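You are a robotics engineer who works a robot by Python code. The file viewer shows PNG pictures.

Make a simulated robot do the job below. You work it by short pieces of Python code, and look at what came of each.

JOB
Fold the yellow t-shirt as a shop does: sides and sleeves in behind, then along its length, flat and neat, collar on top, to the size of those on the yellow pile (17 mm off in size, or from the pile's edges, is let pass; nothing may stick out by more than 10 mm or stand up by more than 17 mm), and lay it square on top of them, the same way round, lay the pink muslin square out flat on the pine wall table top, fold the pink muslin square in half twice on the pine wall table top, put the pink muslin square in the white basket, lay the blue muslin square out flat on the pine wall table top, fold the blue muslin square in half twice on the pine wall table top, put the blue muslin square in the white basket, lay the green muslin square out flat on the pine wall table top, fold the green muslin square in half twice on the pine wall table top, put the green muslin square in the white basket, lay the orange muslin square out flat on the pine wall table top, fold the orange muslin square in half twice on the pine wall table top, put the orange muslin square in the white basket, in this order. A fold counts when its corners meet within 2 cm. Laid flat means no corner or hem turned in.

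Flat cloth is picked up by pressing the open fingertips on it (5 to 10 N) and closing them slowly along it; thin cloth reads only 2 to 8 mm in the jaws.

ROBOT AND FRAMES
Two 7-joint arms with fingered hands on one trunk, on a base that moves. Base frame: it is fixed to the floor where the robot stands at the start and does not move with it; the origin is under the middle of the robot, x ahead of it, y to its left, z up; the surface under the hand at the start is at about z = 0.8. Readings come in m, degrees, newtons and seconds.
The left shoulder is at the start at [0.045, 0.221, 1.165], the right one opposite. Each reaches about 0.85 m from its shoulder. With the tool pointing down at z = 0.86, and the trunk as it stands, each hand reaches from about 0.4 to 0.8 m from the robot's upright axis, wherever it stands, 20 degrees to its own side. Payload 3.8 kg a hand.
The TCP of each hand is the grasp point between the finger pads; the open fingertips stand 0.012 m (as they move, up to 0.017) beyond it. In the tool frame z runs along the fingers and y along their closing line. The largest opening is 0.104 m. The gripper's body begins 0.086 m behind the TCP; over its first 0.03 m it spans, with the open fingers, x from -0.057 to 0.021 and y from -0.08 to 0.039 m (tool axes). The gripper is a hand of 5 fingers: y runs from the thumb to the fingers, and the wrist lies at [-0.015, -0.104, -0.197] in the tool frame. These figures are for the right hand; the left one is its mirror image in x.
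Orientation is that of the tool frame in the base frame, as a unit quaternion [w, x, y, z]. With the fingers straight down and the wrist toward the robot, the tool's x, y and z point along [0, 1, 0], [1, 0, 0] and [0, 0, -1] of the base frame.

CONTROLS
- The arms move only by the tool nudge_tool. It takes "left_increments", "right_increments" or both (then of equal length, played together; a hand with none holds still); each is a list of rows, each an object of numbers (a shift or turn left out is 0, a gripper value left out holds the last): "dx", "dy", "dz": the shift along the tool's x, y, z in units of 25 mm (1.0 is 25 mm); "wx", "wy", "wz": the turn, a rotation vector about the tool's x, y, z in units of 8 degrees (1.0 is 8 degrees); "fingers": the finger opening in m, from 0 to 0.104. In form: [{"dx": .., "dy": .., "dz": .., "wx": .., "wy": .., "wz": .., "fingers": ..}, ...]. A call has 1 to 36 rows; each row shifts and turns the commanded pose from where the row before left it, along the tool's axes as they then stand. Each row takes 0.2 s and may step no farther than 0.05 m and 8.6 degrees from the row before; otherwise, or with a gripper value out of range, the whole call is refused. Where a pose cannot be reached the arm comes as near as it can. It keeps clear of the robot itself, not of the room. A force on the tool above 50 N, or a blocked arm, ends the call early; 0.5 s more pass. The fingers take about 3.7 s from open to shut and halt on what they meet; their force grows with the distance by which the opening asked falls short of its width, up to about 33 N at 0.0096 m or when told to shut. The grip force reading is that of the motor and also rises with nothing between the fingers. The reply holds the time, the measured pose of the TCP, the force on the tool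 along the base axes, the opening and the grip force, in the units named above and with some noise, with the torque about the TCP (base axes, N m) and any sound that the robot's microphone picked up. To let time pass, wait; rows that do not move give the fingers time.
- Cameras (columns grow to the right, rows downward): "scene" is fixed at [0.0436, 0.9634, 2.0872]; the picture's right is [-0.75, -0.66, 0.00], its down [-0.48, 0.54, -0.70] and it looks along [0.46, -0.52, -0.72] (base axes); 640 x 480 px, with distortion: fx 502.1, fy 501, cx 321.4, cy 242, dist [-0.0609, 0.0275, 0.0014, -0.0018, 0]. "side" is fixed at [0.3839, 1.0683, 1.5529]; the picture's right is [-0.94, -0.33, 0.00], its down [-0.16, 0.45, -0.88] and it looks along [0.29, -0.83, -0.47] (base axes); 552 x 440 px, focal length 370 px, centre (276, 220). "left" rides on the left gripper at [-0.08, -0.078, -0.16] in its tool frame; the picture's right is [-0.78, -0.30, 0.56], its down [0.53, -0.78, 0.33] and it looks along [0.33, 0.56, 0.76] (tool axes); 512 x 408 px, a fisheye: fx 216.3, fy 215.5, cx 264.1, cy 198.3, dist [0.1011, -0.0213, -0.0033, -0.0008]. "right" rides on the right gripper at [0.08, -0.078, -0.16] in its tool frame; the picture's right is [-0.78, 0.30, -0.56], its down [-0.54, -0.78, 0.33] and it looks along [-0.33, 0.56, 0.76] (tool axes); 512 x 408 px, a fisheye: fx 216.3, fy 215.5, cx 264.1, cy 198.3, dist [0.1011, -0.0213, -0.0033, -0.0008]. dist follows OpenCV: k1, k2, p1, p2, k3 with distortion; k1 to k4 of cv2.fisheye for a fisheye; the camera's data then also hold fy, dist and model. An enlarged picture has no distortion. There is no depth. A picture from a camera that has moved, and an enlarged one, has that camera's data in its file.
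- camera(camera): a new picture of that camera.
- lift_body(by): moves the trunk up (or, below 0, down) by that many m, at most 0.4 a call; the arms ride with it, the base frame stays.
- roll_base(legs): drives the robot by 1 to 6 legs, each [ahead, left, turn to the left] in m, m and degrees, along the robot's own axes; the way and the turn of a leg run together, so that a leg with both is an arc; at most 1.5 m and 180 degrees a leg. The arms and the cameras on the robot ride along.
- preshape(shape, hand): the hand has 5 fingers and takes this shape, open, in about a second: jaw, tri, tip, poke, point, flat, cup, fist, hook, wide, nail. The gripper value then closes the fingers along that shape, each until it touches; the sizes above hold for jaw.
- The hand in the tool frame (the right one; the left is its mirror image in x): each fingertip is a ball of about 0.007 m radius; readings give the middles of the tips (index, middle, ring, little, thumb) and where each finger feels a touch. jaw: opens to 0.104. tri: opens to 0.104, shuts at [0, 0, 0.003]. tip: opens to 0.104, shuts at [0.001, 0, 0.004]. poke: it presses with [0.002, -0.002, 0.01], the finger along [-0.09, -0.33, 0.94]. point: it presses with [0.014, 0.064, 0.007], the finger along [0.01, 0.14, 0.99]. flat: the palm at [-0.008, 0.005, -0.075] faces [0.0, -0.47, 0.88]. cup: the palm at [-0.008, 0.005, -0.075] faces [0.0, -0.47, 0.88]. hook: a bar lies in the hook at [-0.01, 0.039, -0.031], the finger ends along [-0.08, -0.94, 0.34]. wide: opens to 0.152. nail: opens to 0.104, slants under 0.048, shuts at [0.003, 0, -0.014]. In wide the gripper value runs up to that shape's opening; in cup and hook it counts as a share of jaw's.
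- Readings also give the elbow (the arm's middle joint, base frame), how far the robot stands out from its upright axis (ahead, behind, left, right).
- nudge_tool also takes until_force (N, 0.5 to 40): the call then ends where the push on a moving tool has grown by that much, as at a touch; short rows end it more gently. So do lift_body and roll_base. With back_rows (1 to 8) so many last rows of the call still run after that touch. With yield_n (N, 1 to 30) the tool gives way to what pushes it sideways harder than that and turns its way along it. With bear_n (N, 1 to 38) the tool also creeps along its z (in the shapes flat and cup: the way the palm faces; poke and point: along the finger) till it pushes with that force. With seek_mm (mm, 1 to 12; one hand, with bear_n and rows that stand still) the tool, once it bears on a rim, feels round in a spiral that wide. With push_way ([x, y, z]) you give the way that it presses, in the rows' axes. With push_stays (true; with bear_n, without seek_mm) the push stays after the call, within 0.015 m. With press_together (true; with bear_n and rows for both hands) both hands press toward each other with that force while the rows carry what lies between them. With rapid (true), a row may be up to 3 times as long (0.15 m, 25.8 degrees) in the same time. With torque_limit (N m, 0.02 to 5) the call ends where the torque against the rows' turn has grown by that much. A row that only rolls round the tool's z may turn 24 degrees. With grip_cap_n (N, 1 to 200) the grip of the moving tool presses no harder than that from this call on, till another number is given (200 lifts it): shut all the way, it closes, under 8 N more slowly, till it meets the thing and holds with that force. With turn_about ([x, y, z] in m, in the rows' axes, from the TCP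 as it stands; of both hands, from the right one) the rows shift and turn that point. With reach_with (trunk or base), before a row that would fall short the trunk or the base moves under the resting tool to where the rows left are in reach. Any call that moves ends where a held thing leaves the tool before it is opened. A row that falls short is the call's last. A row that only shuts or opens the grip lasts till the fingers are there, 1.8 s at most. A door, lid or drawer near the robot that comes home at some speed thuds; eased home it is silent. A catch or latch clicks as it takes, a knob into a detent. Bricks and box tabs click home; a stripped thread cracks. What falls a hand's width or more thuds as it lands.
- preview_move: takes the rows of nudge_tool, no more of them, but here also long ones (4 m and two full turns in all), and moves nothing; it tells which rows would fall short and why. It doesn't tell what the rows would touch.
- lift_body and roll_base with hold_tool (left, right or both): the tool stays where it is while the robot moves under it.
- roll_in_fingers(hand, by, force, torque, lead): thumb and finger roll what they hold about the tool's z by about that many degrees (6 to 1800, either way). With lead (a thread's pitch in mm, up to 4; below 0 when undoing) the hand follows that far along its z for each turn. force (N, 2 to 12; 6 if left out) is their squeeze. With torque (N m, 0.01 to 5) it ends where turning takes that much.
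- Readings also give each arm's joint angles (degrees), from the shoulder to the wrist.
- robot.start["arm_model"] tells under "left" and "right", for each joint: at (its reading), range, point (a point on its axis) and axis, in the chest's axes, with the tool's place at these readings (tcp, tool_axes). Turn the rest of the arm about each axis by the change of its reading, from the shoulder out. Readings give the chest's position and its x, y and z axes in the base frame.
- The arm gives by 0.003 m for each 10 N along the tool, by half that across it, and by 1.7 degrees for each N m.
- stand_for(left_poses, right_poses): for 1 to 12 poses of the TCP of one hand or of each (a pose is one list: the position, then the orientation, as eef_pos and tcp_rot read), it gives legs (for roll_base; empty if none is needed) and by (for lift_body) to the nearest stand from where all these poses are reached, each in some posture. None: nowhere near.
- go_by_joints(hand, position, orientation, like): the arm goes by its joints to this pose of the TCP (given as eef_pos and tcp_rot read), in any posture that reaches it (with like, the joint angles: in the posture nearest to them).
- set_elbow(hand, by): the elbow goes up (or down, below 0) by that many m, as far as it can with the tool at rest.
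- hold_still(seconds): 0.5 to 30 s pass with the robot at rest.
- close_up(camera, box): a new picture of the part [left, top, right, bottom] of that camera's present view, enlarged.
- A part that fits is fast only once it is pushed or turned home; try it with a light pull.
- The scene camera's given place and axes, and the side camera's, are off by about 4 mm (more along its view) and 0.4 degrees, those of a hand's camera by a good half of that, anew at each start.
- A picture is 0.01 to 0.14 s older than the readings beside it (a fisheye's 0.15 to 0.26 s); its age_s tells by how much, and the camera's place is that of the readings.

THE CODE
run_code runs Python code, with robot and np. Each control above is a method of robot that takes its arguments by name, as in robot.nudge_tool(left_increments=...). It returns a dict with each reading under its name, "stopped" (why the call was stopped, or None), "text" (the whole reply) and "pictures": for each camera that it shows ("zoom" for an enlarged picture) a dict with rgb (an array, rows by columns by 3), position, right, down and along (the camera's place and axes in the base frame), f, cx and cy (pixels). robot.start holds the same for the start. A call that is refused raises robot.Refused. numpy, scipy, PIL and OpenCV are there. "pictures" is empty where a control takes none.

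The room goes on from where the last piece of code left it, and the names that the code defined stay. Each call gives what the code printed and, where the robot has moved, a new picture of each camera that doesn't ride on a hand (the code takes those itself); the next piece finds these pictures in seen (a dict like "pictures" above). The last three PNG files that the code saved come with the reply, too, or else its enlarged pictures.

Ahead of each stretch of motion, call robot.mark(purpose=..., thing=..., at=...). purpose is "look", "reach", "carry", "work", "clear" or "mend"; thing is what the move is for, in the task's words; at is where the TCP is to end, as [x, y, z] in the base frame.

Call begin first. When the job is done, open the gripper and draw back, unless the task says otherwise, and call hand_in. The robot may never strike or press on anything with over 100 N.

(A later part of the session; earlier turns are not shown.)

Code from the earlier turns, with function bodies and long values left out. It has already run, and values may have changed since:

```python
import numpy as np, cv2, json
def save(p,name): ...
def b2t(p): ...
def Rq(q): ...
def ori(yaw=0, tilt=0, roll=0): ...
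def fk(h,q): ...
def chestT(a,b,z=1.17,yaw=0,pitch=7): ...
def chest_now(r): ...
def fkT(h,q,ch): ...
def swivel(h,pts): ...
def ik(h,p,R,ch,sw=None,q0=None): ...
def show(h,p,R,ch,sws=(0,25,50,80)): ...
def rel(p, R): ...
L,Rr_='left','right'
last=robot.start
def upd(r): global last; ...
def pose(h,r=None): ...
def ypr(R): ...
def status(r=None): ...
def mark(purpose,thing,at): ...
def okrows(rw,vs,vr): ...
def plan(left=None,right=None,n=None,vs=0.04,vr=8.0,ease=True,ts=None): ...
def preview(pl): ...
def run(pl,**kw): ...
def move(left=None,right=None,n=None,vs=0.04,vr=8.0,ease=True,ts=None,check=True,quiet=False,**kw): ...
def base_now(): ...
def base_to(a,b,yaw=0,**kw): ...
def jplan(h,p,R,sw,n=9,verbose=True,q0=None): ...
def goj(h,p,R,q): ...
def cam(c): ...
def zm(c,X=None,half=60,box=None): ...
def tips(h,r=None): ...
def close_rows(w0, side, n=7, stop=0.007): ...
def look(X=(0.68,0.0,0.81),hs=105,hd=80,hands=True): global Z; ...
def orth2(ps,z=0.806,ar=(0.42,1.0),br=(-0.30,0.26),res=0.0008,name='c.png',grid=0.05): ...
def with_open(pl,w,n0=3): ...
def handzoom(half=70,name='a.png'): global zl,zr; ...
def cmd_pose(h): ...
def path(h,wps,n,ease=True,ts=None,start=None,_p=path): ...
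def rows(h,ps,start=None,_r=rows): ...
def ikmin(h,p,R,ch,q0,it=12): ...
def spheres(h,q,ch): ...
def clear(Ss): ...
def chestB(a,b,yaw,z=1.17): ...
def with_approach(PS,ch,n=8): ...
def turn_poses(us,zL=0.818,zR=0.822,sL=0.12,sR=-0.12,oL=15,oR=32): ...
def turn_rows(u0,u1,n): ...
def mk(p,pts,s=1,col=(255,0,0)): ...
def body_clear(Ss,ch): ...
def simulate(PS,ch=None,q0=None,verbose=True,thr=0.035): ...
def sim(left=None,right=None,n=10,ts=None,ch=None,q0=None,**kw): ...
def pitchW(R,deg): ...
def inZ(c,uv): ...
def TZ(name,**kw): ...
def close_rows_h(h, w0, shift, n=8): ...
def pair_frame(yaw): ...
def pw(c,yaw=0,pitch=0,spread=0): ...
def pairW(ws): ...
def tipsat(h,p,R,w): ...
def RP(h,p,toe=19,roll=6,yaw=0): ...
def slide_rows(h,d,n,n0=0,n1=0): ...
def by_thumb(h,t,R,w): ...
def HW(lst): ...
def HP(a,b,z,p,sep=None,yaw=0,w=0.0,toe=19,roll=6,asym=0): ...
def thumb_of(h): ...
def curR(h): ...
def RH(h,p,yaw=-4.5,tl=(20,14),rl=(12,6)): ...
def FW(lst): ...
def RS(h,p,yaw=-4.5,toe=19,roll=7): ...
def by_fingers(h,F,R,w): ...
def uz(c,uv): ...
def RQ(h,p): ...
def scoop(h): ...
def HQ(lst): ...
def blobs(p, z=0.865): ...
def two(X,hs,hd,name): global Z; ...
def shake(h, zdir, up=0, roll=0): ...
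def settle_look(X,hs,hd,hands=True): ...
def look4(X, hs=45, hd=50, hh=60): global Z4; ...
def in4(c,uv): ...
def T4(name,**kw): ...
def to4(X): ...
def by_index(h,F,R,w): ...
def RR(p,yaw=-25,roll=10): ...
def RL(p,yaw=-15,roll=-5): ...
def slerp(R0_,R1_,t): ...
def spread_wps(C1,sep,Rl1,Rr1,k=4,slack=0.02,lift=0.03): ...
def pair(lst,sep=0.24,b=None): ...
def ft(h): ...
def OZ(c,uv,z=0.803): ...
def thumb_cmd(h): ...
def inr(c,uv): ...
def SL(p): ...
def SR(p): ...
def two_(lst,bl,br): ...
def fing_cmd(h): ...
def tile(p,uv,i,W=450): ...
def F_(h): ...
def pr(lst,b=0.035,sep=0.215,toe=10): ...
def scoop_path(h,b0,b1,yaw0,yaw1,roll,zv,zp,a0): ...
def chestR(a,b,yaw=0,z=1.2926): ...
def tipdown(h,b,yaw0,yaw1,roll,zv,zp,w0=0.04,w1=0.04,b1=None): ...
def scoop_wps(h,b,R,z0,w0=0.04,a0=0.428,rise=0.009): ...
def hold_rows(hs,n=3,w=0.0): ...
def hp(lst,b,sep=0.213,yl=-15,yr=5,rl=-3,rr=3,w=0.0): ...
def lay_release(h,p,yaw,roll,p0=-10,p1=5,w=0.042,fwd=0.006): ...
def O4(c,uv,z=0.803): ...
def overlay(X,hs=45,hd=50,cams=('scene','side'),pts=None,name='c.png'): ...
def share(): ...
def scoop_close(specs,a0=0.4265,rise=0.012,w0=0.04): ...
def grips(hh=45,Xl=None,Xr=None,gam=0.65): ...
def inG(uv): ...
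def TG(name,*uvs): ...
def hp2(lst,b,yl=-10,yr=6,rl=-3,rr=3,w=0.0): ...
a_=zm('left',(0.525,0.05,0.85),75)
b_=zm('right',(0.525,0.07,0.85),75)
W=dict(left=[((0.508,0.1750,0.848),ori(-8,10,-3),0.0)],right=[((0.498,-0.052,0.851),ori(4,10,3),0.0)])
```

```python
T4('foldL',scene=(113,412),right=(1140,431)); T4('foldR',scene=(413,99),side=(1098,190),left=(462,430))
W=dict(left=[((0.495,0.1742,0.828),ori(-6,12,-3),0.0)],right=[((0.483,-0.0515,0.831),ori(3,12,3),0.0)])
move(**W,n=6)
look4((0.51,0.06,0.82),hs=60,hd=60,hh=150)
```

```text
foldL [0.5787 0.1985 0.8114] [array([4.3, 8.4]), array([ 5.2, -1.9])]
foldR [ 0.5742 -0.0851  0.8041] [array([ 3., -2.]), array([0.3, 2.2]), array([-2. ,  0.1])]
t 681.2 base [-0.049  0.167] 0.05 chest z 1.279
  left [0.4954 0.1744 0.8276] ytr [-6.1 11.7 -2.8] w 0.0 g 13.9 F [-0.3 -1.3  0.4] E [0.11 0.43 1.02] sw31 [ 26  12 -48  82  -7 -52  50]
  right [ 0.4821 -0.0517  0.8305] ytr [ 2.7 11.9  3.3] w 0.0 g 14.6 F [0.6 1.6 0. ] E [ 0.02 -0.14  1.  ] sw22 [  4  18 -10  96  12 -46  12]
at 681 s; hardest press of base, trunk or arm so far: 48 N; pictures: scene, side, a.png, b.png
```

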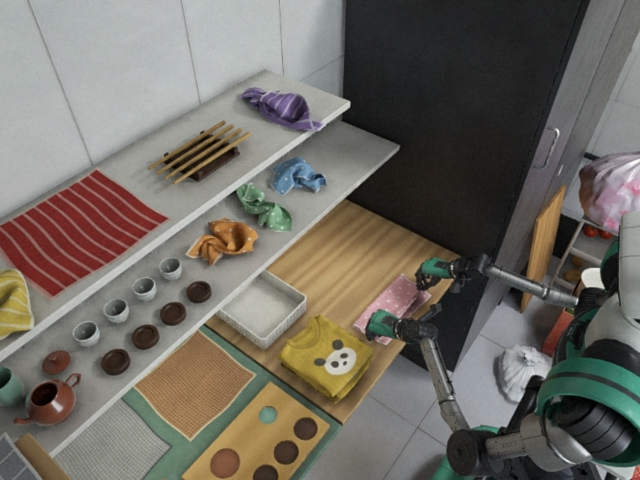

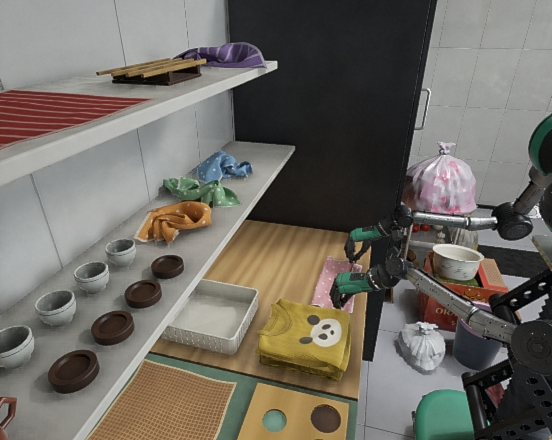

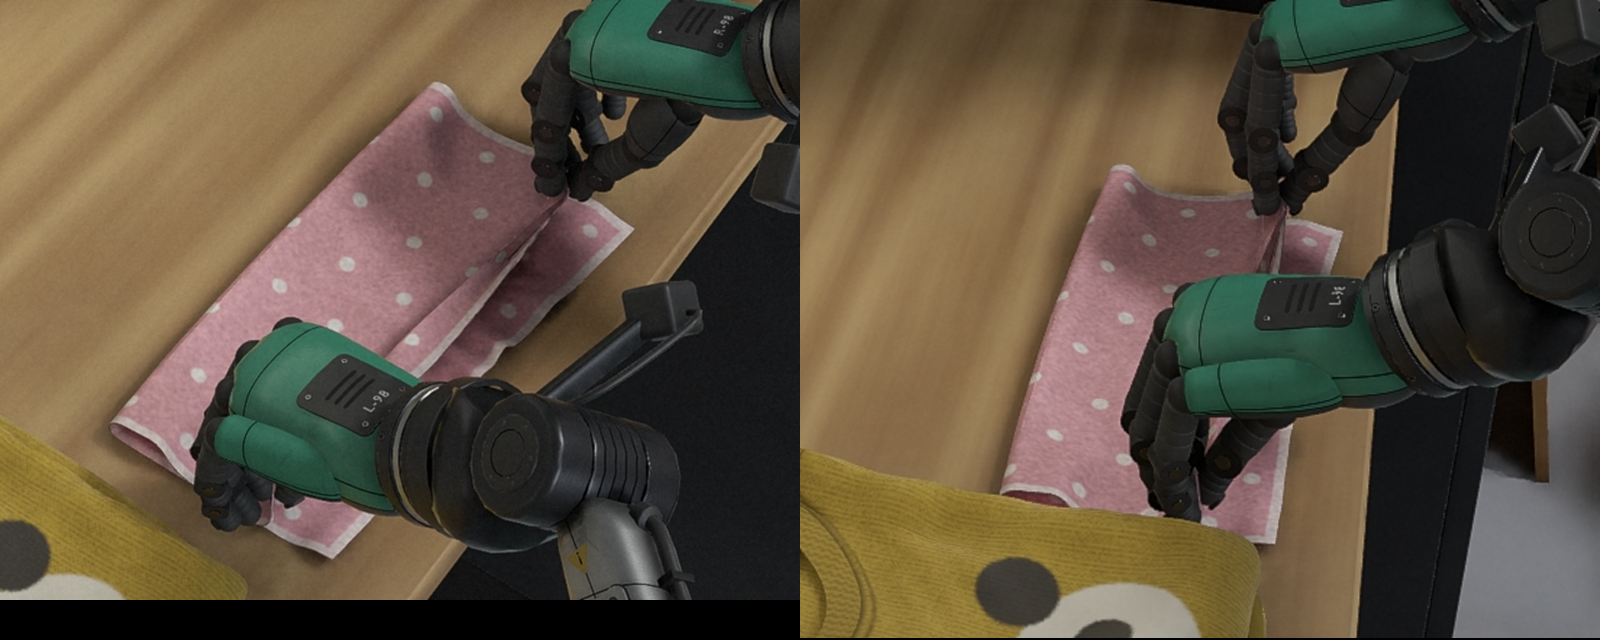

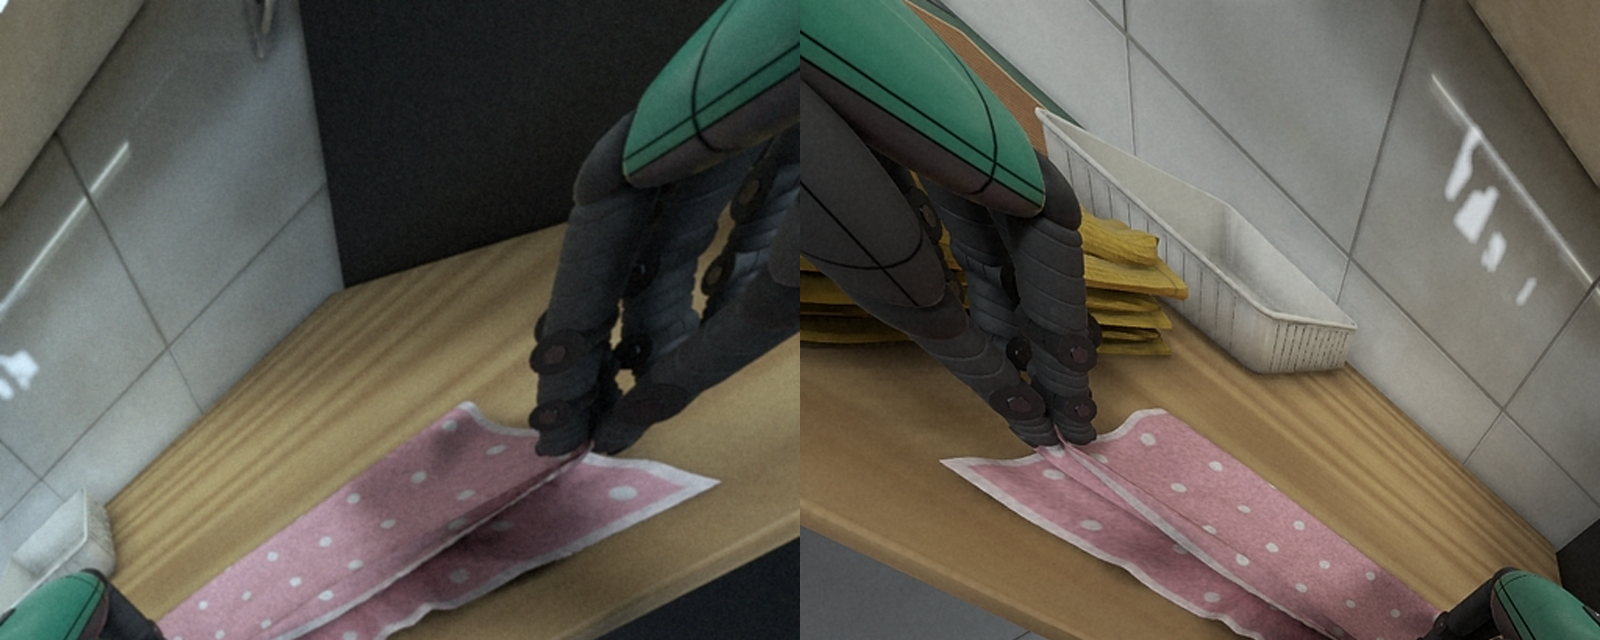

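```python
O4('scene',(110,428),0.807); O4('scene',(433,82),0.807); O4('side',(1001,492),0.807); O4('side',(1112,166),0.807)
T4('BL',scene=(332,558),side=(1273,544),right=(939,460)); T4('BR',scene=(634,229),side=(1343,231),left=(721,481))
ps=[zm('scene',(0.52,0.06,0.8),70),zm('side',(0.52,0.06,0.8),70)]
orth2(ps,0.806,(0.41,0.65),(-0.12,0.24),0.00045,grid=0.02)
```

```text
scene (110, 428) [0.5834 0.1944 0.807 ]
scene (433, 82) [ 0.5743 -0.0791  0.807 ]
side (1001, 492) [0.5844 0.1885 0.807 ]
side (1112, 166) [ 0.5731 -0.0844  0.807 ]
BL [0.4629 0.1928 0.8087] [array([0.5, 1.6]), array([1.8, 0.4]), array([ 3.9, -0.7])]
BR [ 0.4477 -0.0669  0.7979] [array([ 4.5, -0.6]), array([1.1, 1.5]), array([-9.2, -0.3])]
at 681 s; hardest press of base, trunk or arm so far: 48 N; pictures: c.png
```

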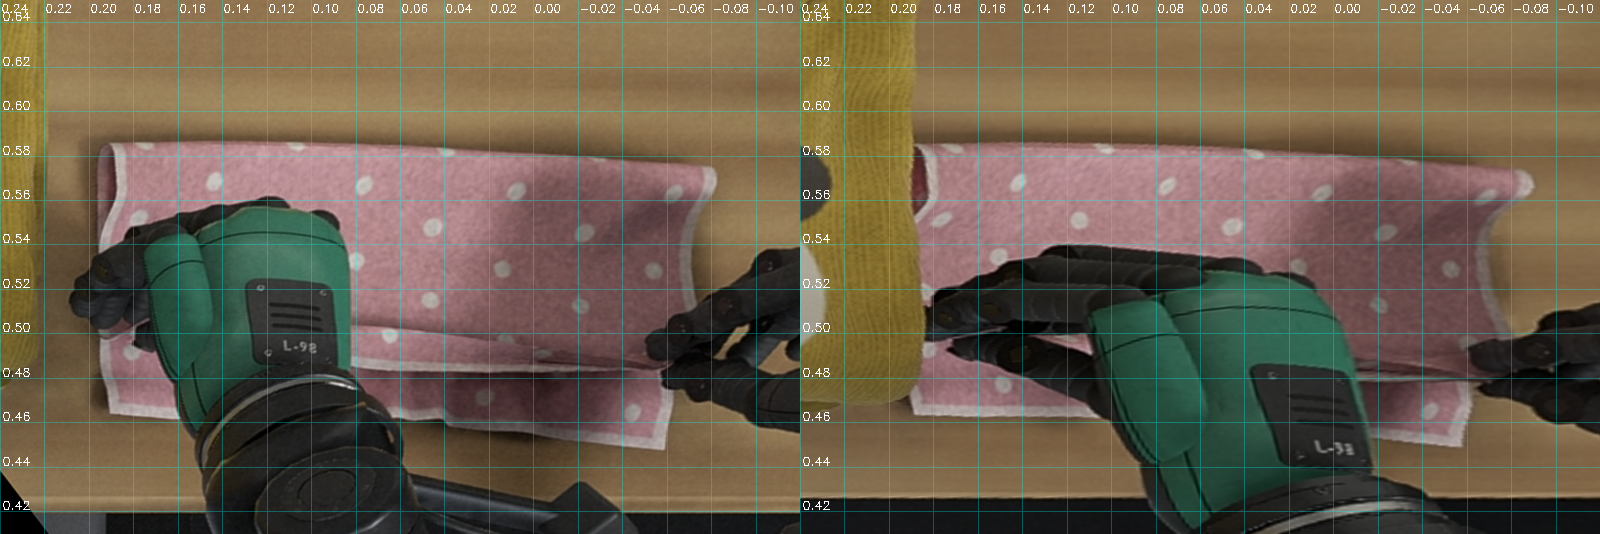

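```python
mark('clear','pink muslin square',(0.48,0.172,0.84))
def rel_near(h,p1=-6,w=0.04,back=0.004,dz=-0.002):
    p,R=cmd_pose(h); y,t,r=ypr(R); Fp=p+R@np.array([0,0.007,0.004]); d=np.array([np.cos(np.radians(y)),np.sin(np.radians(y)),0])
    return [by_fingers(h,Fp+np.array([0,0,dz]),ori(y,t+(p1-t)*0.3,r),0.013),by_fingers(h,Fp-d*back*0.5+np.array([0,0,dz]),ori(y,t+(p1-t)*0.75,r),0.028),by_fingers(h,Fp-d*back+np.array([0,0,dz]),ori(y,p1,r),w)]
move(left=rel_near(L),right=rel_near(Rr_),n=9,ease=False,ts=[1/3,2/3,1])
look4((0.51,0.06,0.82),hs=60,hd=60,hh=150)
```

```text
t 683.5 base [-0.049  0.167] 0.05 chest z 1.279
  left [0.4724 0.177  0.8304] ytr [-5.7 -5.9 -3.1] w 0.0388 g 0.1 F [0.3 0.1 0.3] E [0.14 0.42 1.03] sw31 [ 32  10 -45  80  11 -68  39]
  right [ 0.4605 -0.0531  0.8335] ytr [ 2.7 -6.1  3.1] w 0.0395 g 0.0 F [ 0.5  0.2 -0.2] E [ 0.06 -0.14  1.01] sw24 [ 13  19 -12  93  18 -69  11]
at 683 s; hardest press of base, trunk or arm so far: 48 N; pictures: scene, side, a.png, b.png
```

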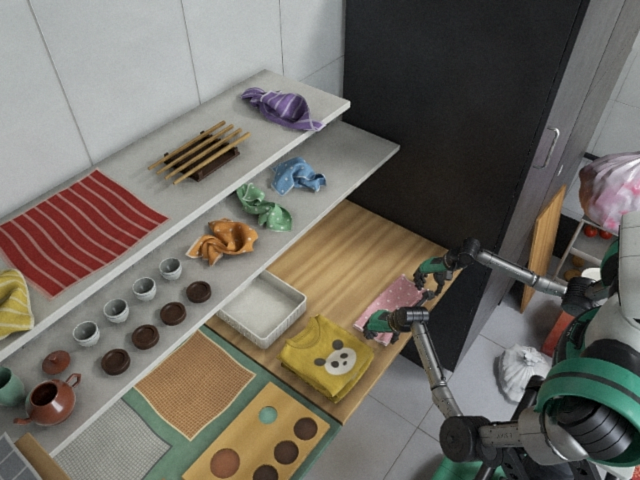

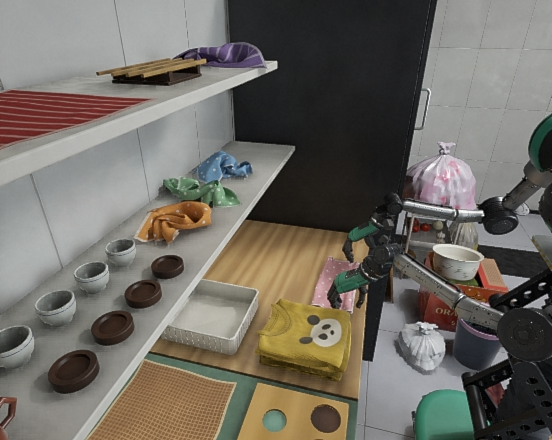

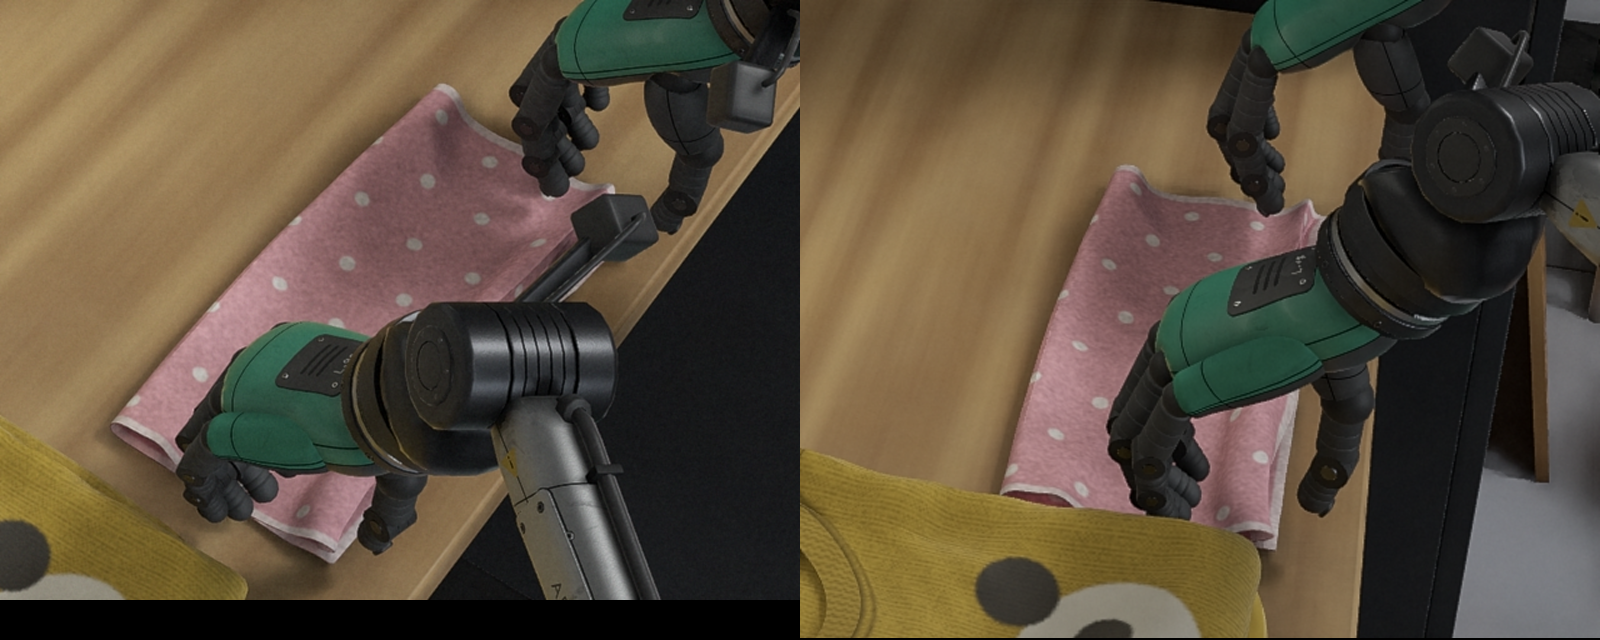

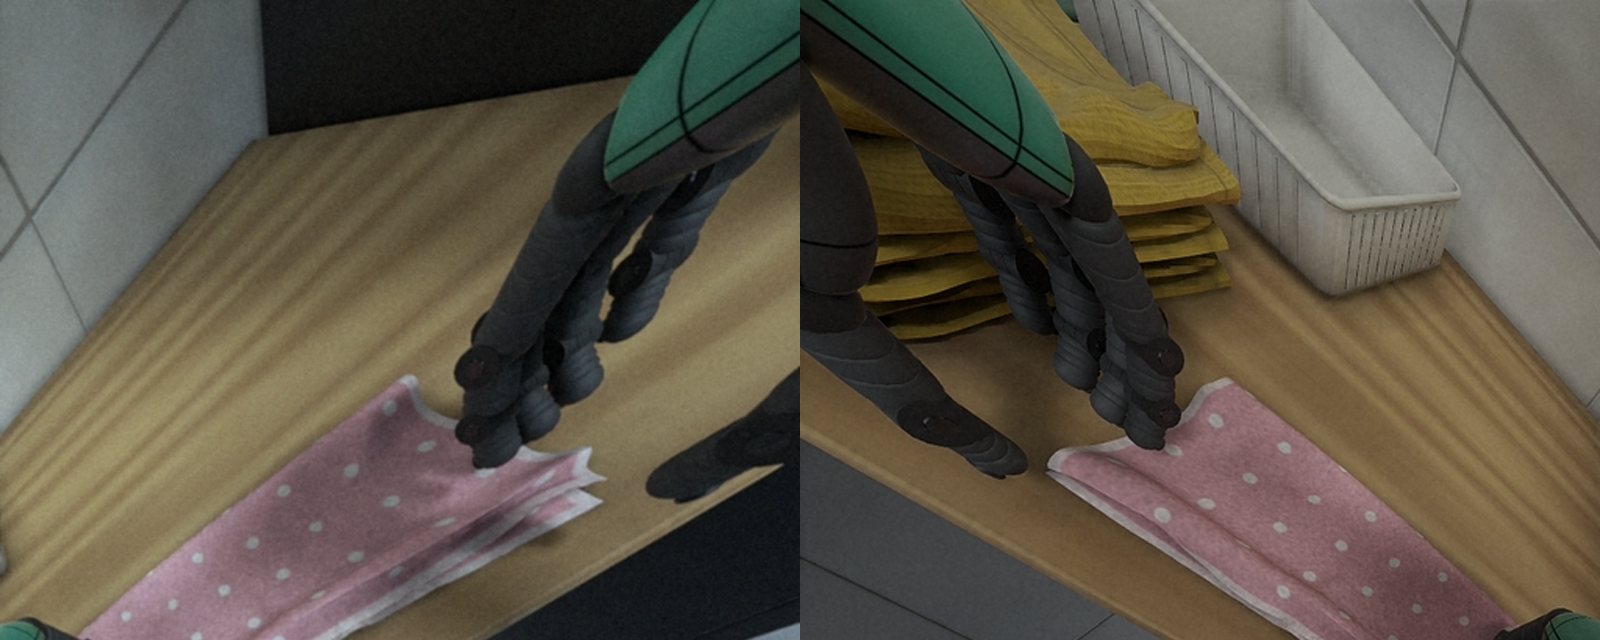

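```python
grips(32,Xl=(0.468,0.18,0.81),Xr=(0.458,-0.055,0.81),gam=0.85)
look4((0.475,0.18,0.81),hs=20,hd=20,hh=40)
```

```text
at 683 s; hardest press of base, trunk or arm so far: 48 N; pictures: c.png, a.png, b.png
```

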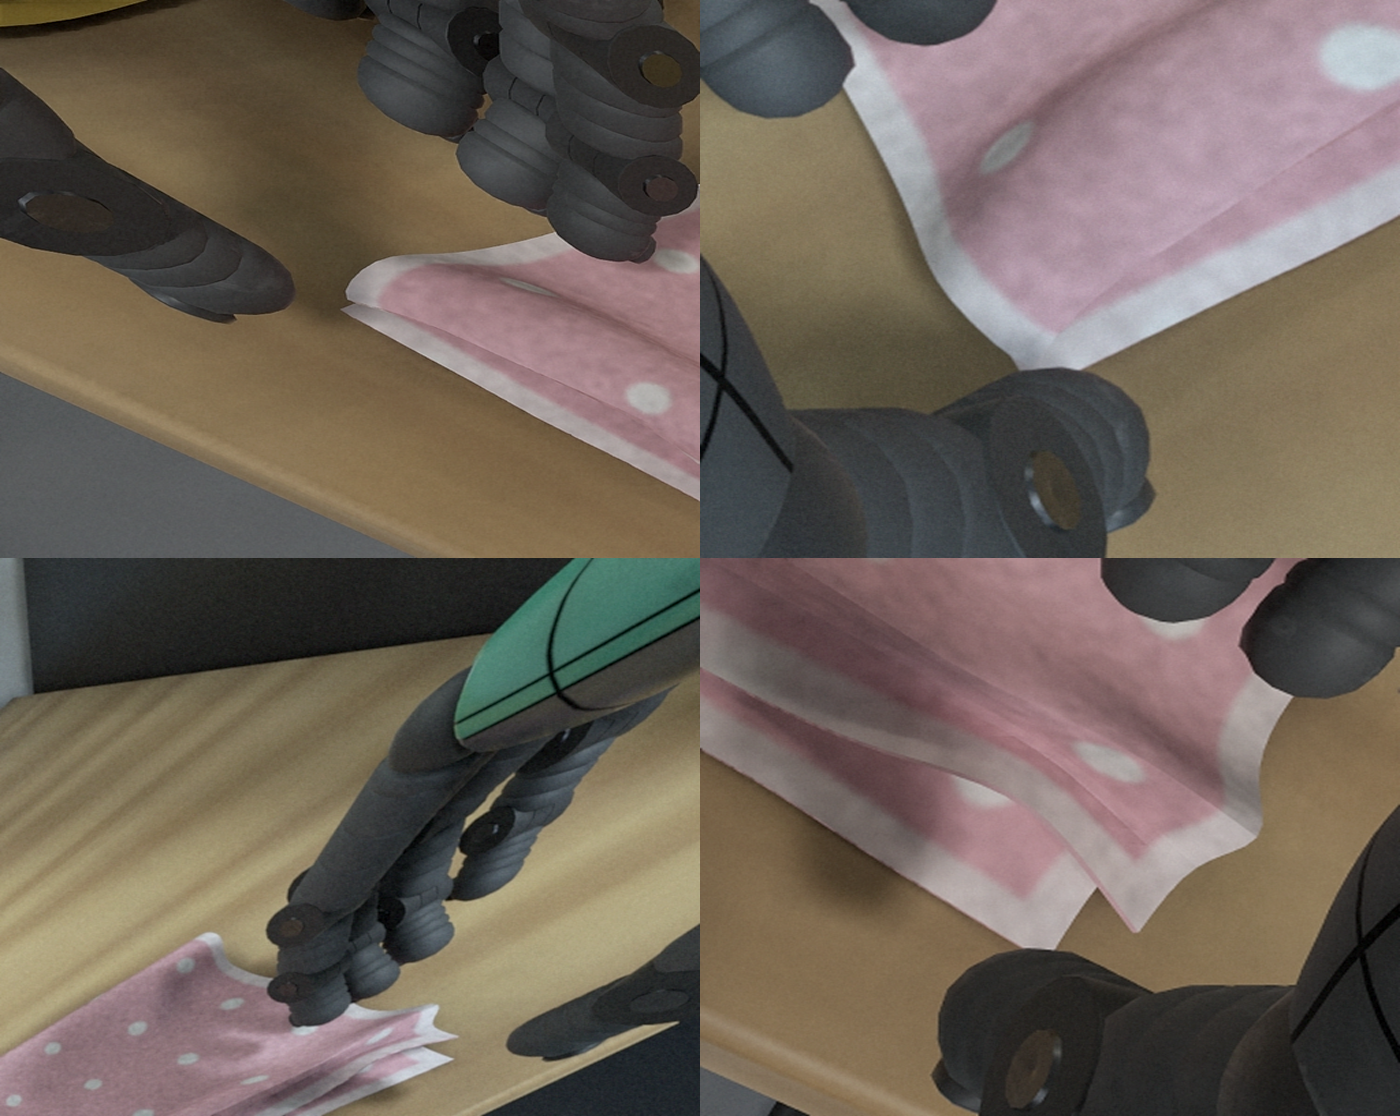

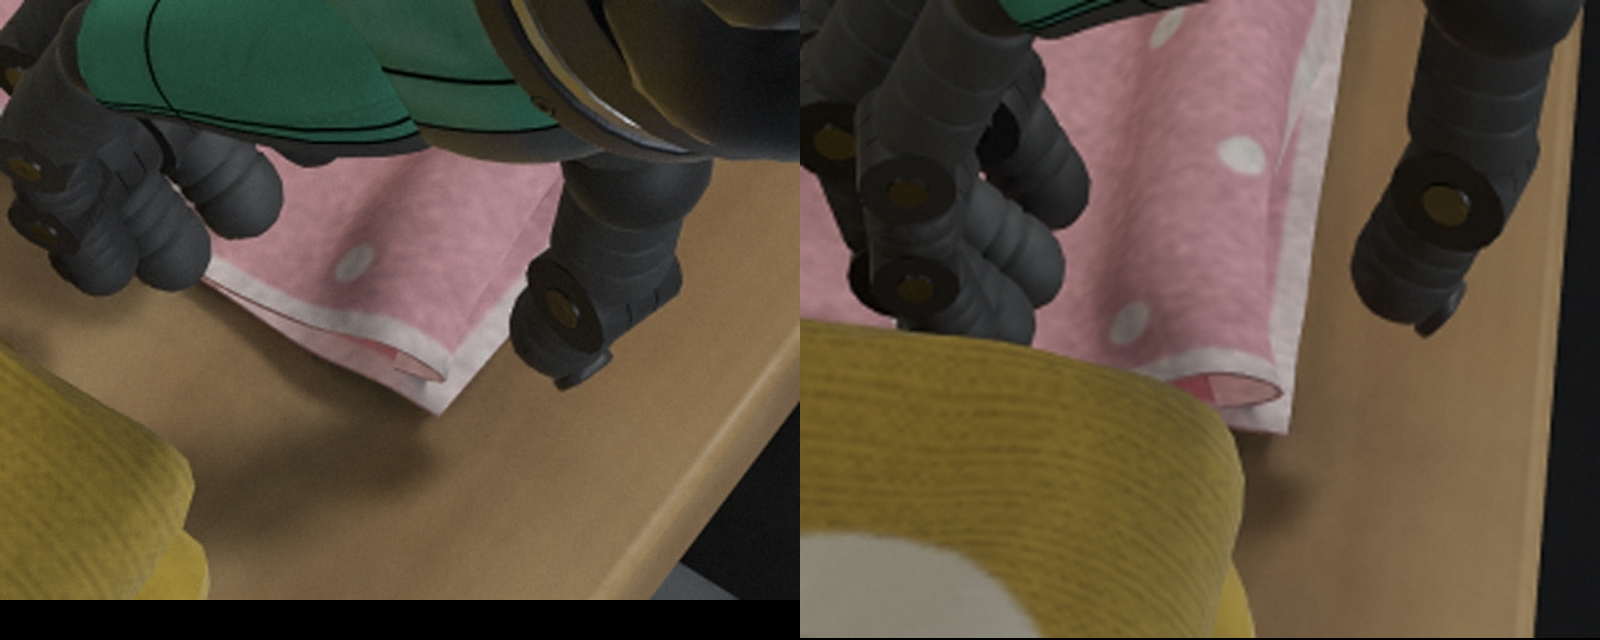

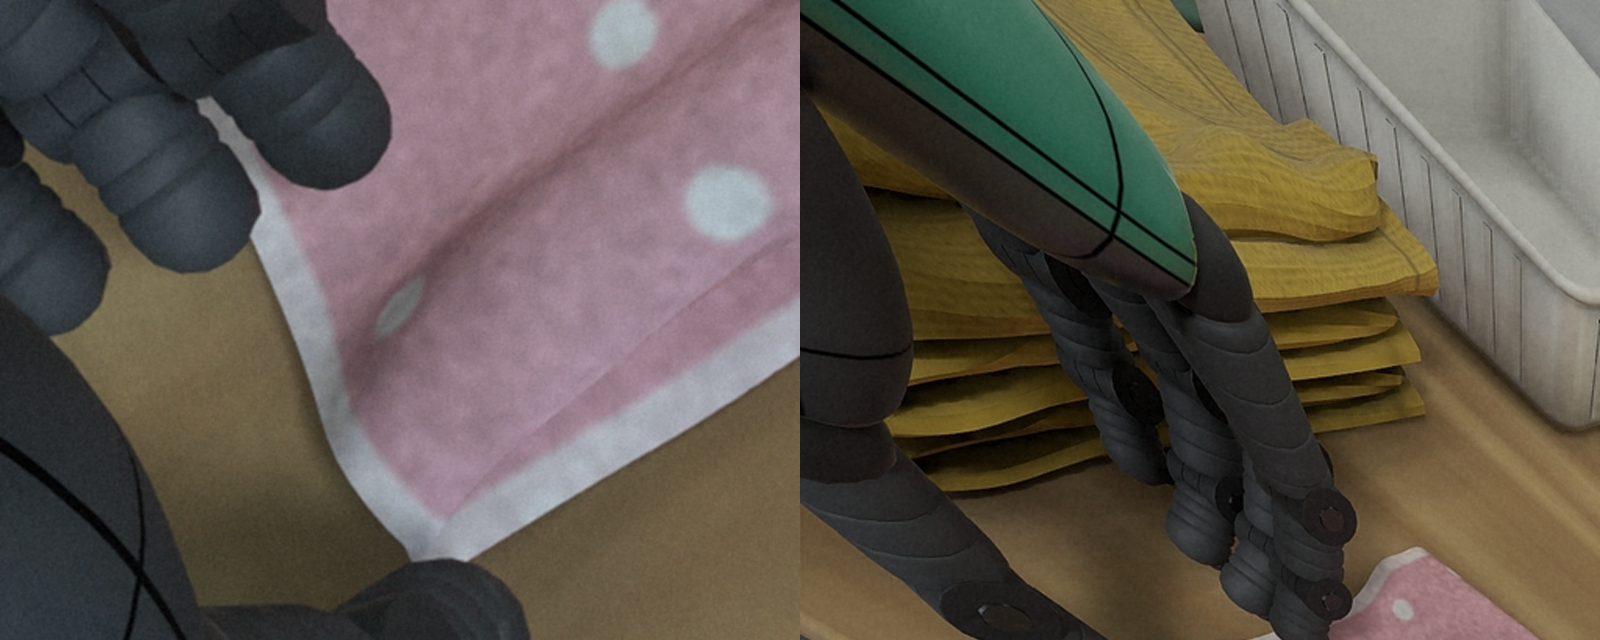

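```python
mark('reach','pink muslin square',(0.518,0.06,0.815))
C0=np.array([0.518,0.060])
wl=[((0.46,0.18,0.865),ori(-8,-3,-3),0.04),((0.385,0.205,0.875),ori(-20,5,-3),0.04)]
wr=[((0.468,-0.04,0.868),ori(12,-3,2),0.055),((0.508,0.035,0.865),ori(55,0,1),0.085),((C0[0],C0[1]-0.002,0.832),ori(70,0,1),0.09)]
e,aa,wo,q=sim(left=wl,right=wr,n=16); assert aa[0]>0.005
def turn_wps(C0,C1,y0,y1,z,tilt=0,roll=1,w=0.09,k=6,t0=0,t1=1):
    out=[]
    for t in np.linspace(t0,t1,k+1)[1:]:
        s=min(1,t/0.55); s=s*s*(3-2*s); c=np.array(C0)+(np.array(C1)-np.array(C0))*s
        out.append(((c[0],c[1],z),ori(y0+(y1-y0)*t,tilt,roll),w))
    return out
e,aa,wo,q2=sim(right=turn_wps(C0,(0.565,0.06),70,-17,0.812),n=14,q0=q,thr=0.05)
move(left=wl,right=wr)
ps=[zm('scene',(0.52,0.06,0.8),70),zm('side',(0.52,0.06,0.8),70)]
orth2(ps,0.806,(0.41,0.65),(-0.12,0.24),0.00045,grid=0.02)
```

```text
err {'left': 0.0002, 'right': 0} arm-arm (0.048, 'cam', 'cam', 0) {('left', 'pile'): (0.018, 'knuck', 0)}
   left [ 17.  29. -45. 113.  11. -63.  35.] sw38 E [0.06 0.51 1.03]
   right [ 42.  12. -26.  53.  59. -69. -65.] sw28 E [ 0.18 -0.1   1.07]
err {'right': 0} arm-arm (0.072, 'palm', 'cam', 10) {('left', 'pile'): (0.042, 'knuck', 0), ('right', 'body'): (0.049, 'elbow', 13)}
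   right [ 34.  -2. -22.  58. -14. -60.  44.] sw11 E [ 0.15 -0.03  1.04]
t 686.3 base [-0.049  0.167] 0.05 chest z 1.278
  left [0.3846 0.205  0.8747] ytr [-20.1   4.8  -3.1] w 0.0392 g 0.0 F [0.  0.  0.6] E [0.06 0.51 1.03] sw39 [ 17  30 -46 113  12 -63  35]
  right [0.5169 0.0584 0.8329] ytr [70.4  0.2  1.1] w 0.0896 g 0.1 F [ 0.6  0.1 -0.2] E [ 0.18 -0.1   1.07] sw28 [ 41  12 -26  53  59 -70 -65]
at 686 s; hardest press of base, trunk or arm so far: 48 N; pictures: scene, side, c.png
```

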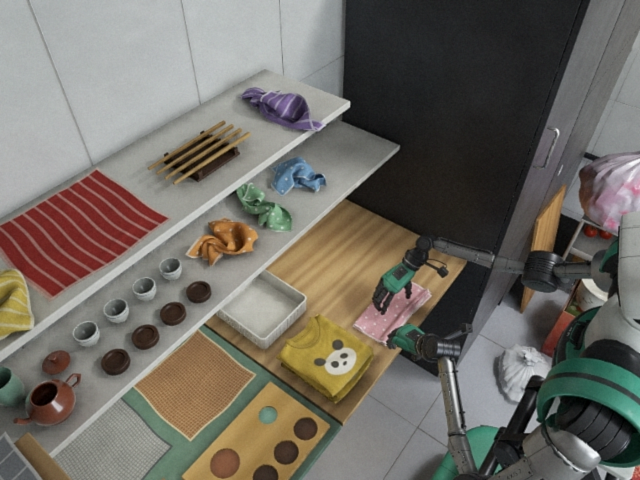

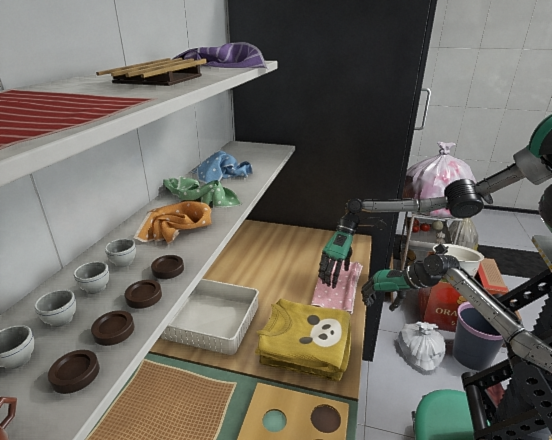

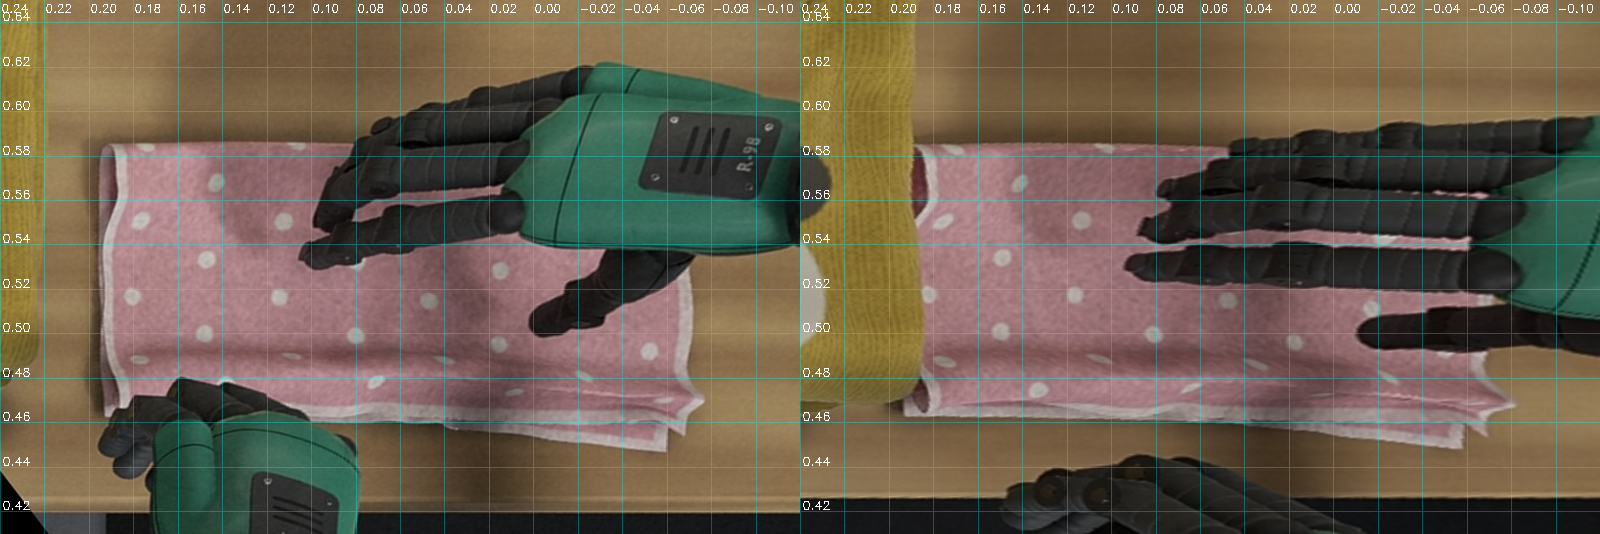

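```python
mark('work','pink muslin square',(0.565,0.06,0.813))
T0=b2t(last['right_ft_torque']); F0=b2t(last['right_force'])
def load(h,F0,T0):
    F=b2t(last[h+'_force'])-F0; Tq=b2t(last[h+'_ft_torque'])-T0; R=pose(h)[1]
    x,y=-Tq[1]/max(F[2],0.5),Tq[0]/max(F[2],0.5); o=R.T@np.array([x,y,0]); print(h,'Fz',F[2].round(1),'load at tool x,y',o[:2].round(3)); return F[2],o[1]
move(right=[((C0[0],C0[1]-0.002,0.8118),ori(70,-0.3,1),0.09)],n=5); load(Rr_,F0,T0); ft(Rr_)
```

```text
t 687.7 base [-0.049  0.167] 0.05 chest z 1.278
  left [0.3847 0.205  0.8748] ytr [-20.1   4.9  -3. ] w 0.0392 g 0.0 F [0.  0.  0.4] E [0.06 0.51 1.03] sw39 [ 17  30 -46 113  12 -63  35]
  right [0.5183 0.0576 0.8125] ytr [69.9 -0.2  0.9] w 0.0892 g 0.2 F [-0.1 -0.3  2.5] E [ 0.18 -0.1   1.07] sw27 [ 42  11 -26  48  59 -67 -67]
right Fz 2.7 load at tool x,y [-0.023  0.041]
    right_width: 0.0892
    right_gripper_force: 0.2
    right_fingertips: [[0.0055, 0.0525, 0.004], [-0.0112, 0.0512, 0.0043], [-0.0288, 0.0527, 0.0], [-0.0424, 0.0503, -0.0152], [-0.0008, -0.0534, 0.0034]]
at 688 s; hardest press of base, trunk or arm so far: 48 N; pictures: scene, side
```

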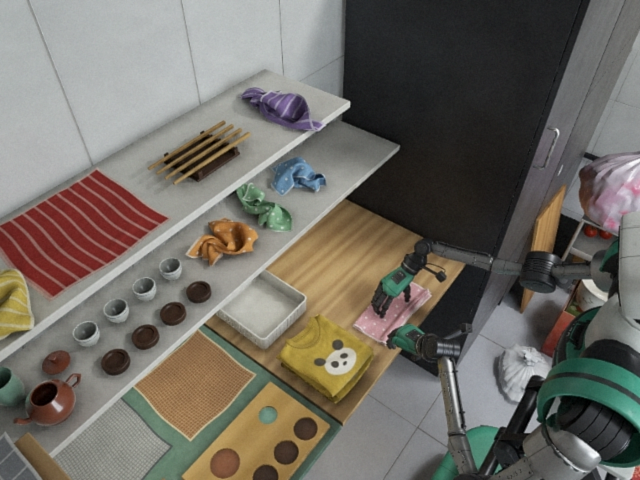

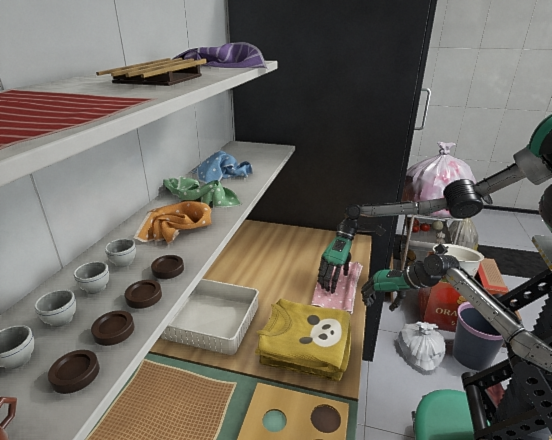

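```python
move(right=[((C0[0],C0[1]-0.002,0.8095),ori(70,0.3,1),0.09)],n=2,quiet=True); fz,yo=load(Rr_,F0,T0)
C0=np.array([0.518,0.058]); C1=np.array([0.566,0.060])
move(right=turn_wps(C0,C1,70,-17,0.8095,tilt=0.3,k=3,t1=0.36),n=9); load(Rr_,F0,T0)
ps=[zm('scene',(0.55,0.06,0.8),75),zm('side',(0.55,0.06,0.8),75)]
orth2(ps,0.806,(0.39,0.73),(-0.12,0.24),0.00045,grid=0.02)
```

```text
right Fz 5.6 load at tool x,y [-0.018  0.033]
t 691.0 base [-0.049  0.167] 0.05 chest z 1.278
  left [0.3842 0.2053 0.8752] ytr [-20.1   4.8  -3.1] w 0.0392 g 0.1 F [0.  0.  0.4] E [0.06 0.51 1.03] sw39 [ 17  30 -46 113  12 -63  35]
  right [0.5518 0.0612 0.8129] ytr [39.   0.5  1.1] w 0.0892 g 0.0 F [-1.1  0.7  6.1] E [ 0.16 -0.09  1.06] sw24 [ 37  10 -25  56  41 -53 -31]
right Fz 6.3 load at tool x,y [-0.014  0.052]
at 691 s; hardest press of base, trunk or arm so far: 48 N; pictures: scene, side, c.png
```

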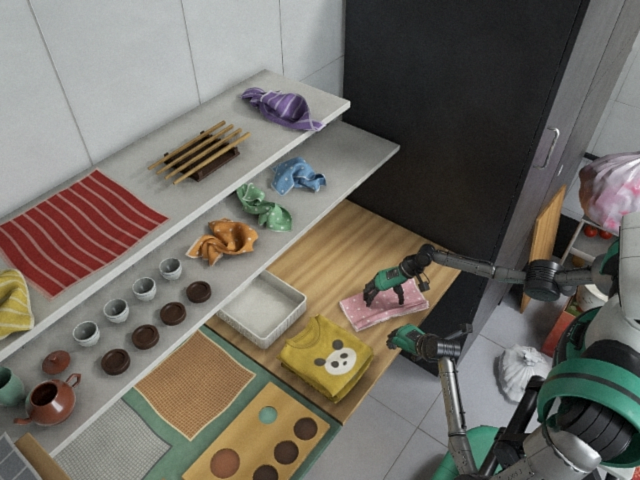

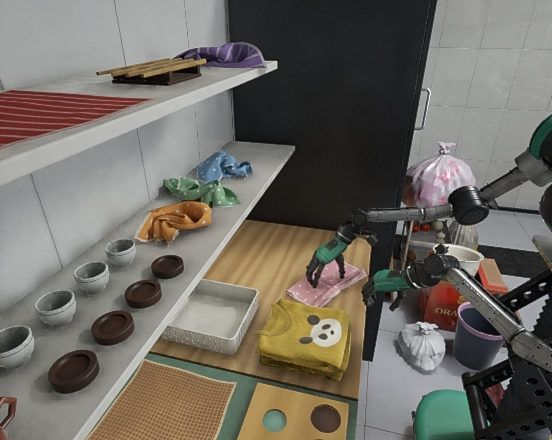

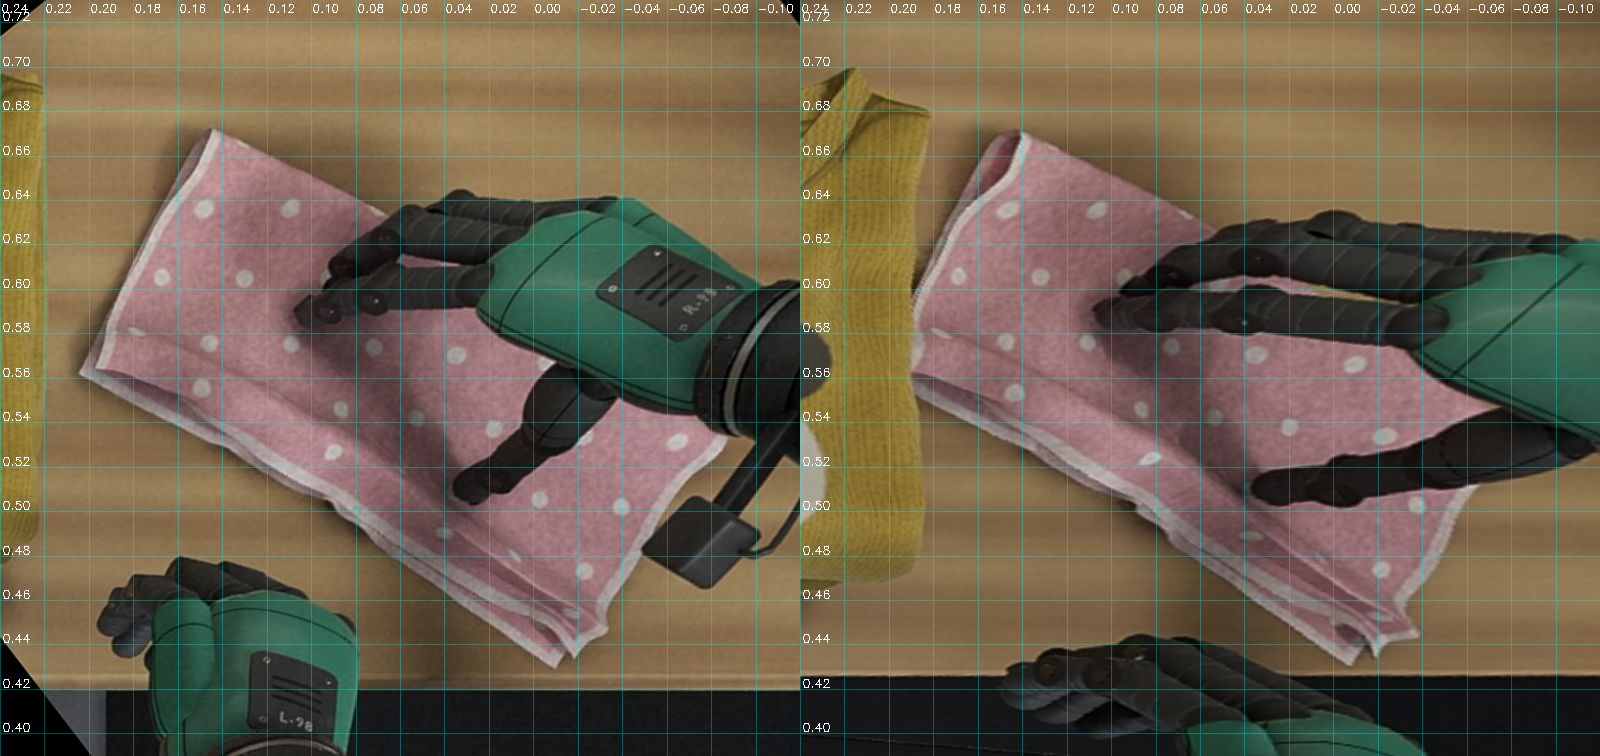

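```python
move(right=turn_wps(C0,C1,70,-20,0.8095,tilt=0.8,k=5,t0=0.345,t1=1),n=14); load(Rr_,F0,T0)
ps=[zm('scene',(0.56,0.06,0.8),75),zm('side',(0.56,0.06,0.8),75)]
orth2(ps,0.806,(0.39,0.73),(-0.12,0.24),0.00045,grid=0.02)
```

```text
t 694.2 base [-0.049  0.167] 0.05 chest z 1.278
  left [0.3844 0.2052 0.8751] ytr [-20.1   4.8  -3.1] w 0.0392 g 0.0 F [-0.1  0.1  0.2] E [0.06 0.51 1.03] sw39 [ 17  30 -46 113  12 -63  35]
  right [0.5677 0.0593 0.8132] ytr [-19.9   1.3   0.7] w 0.0924 g 0.6 F [1.4 0.9 7.4] E [ 0.16 -0.04  1.05] sw18 [ 36   0 -28  58 -13 -61  52]
right Fz 7.6 load at tool x,y [-0.008  0.019]
at 694 s; hardest press of base, trunk or arm so far: 48 N; pictures: scene, side, c.png
```

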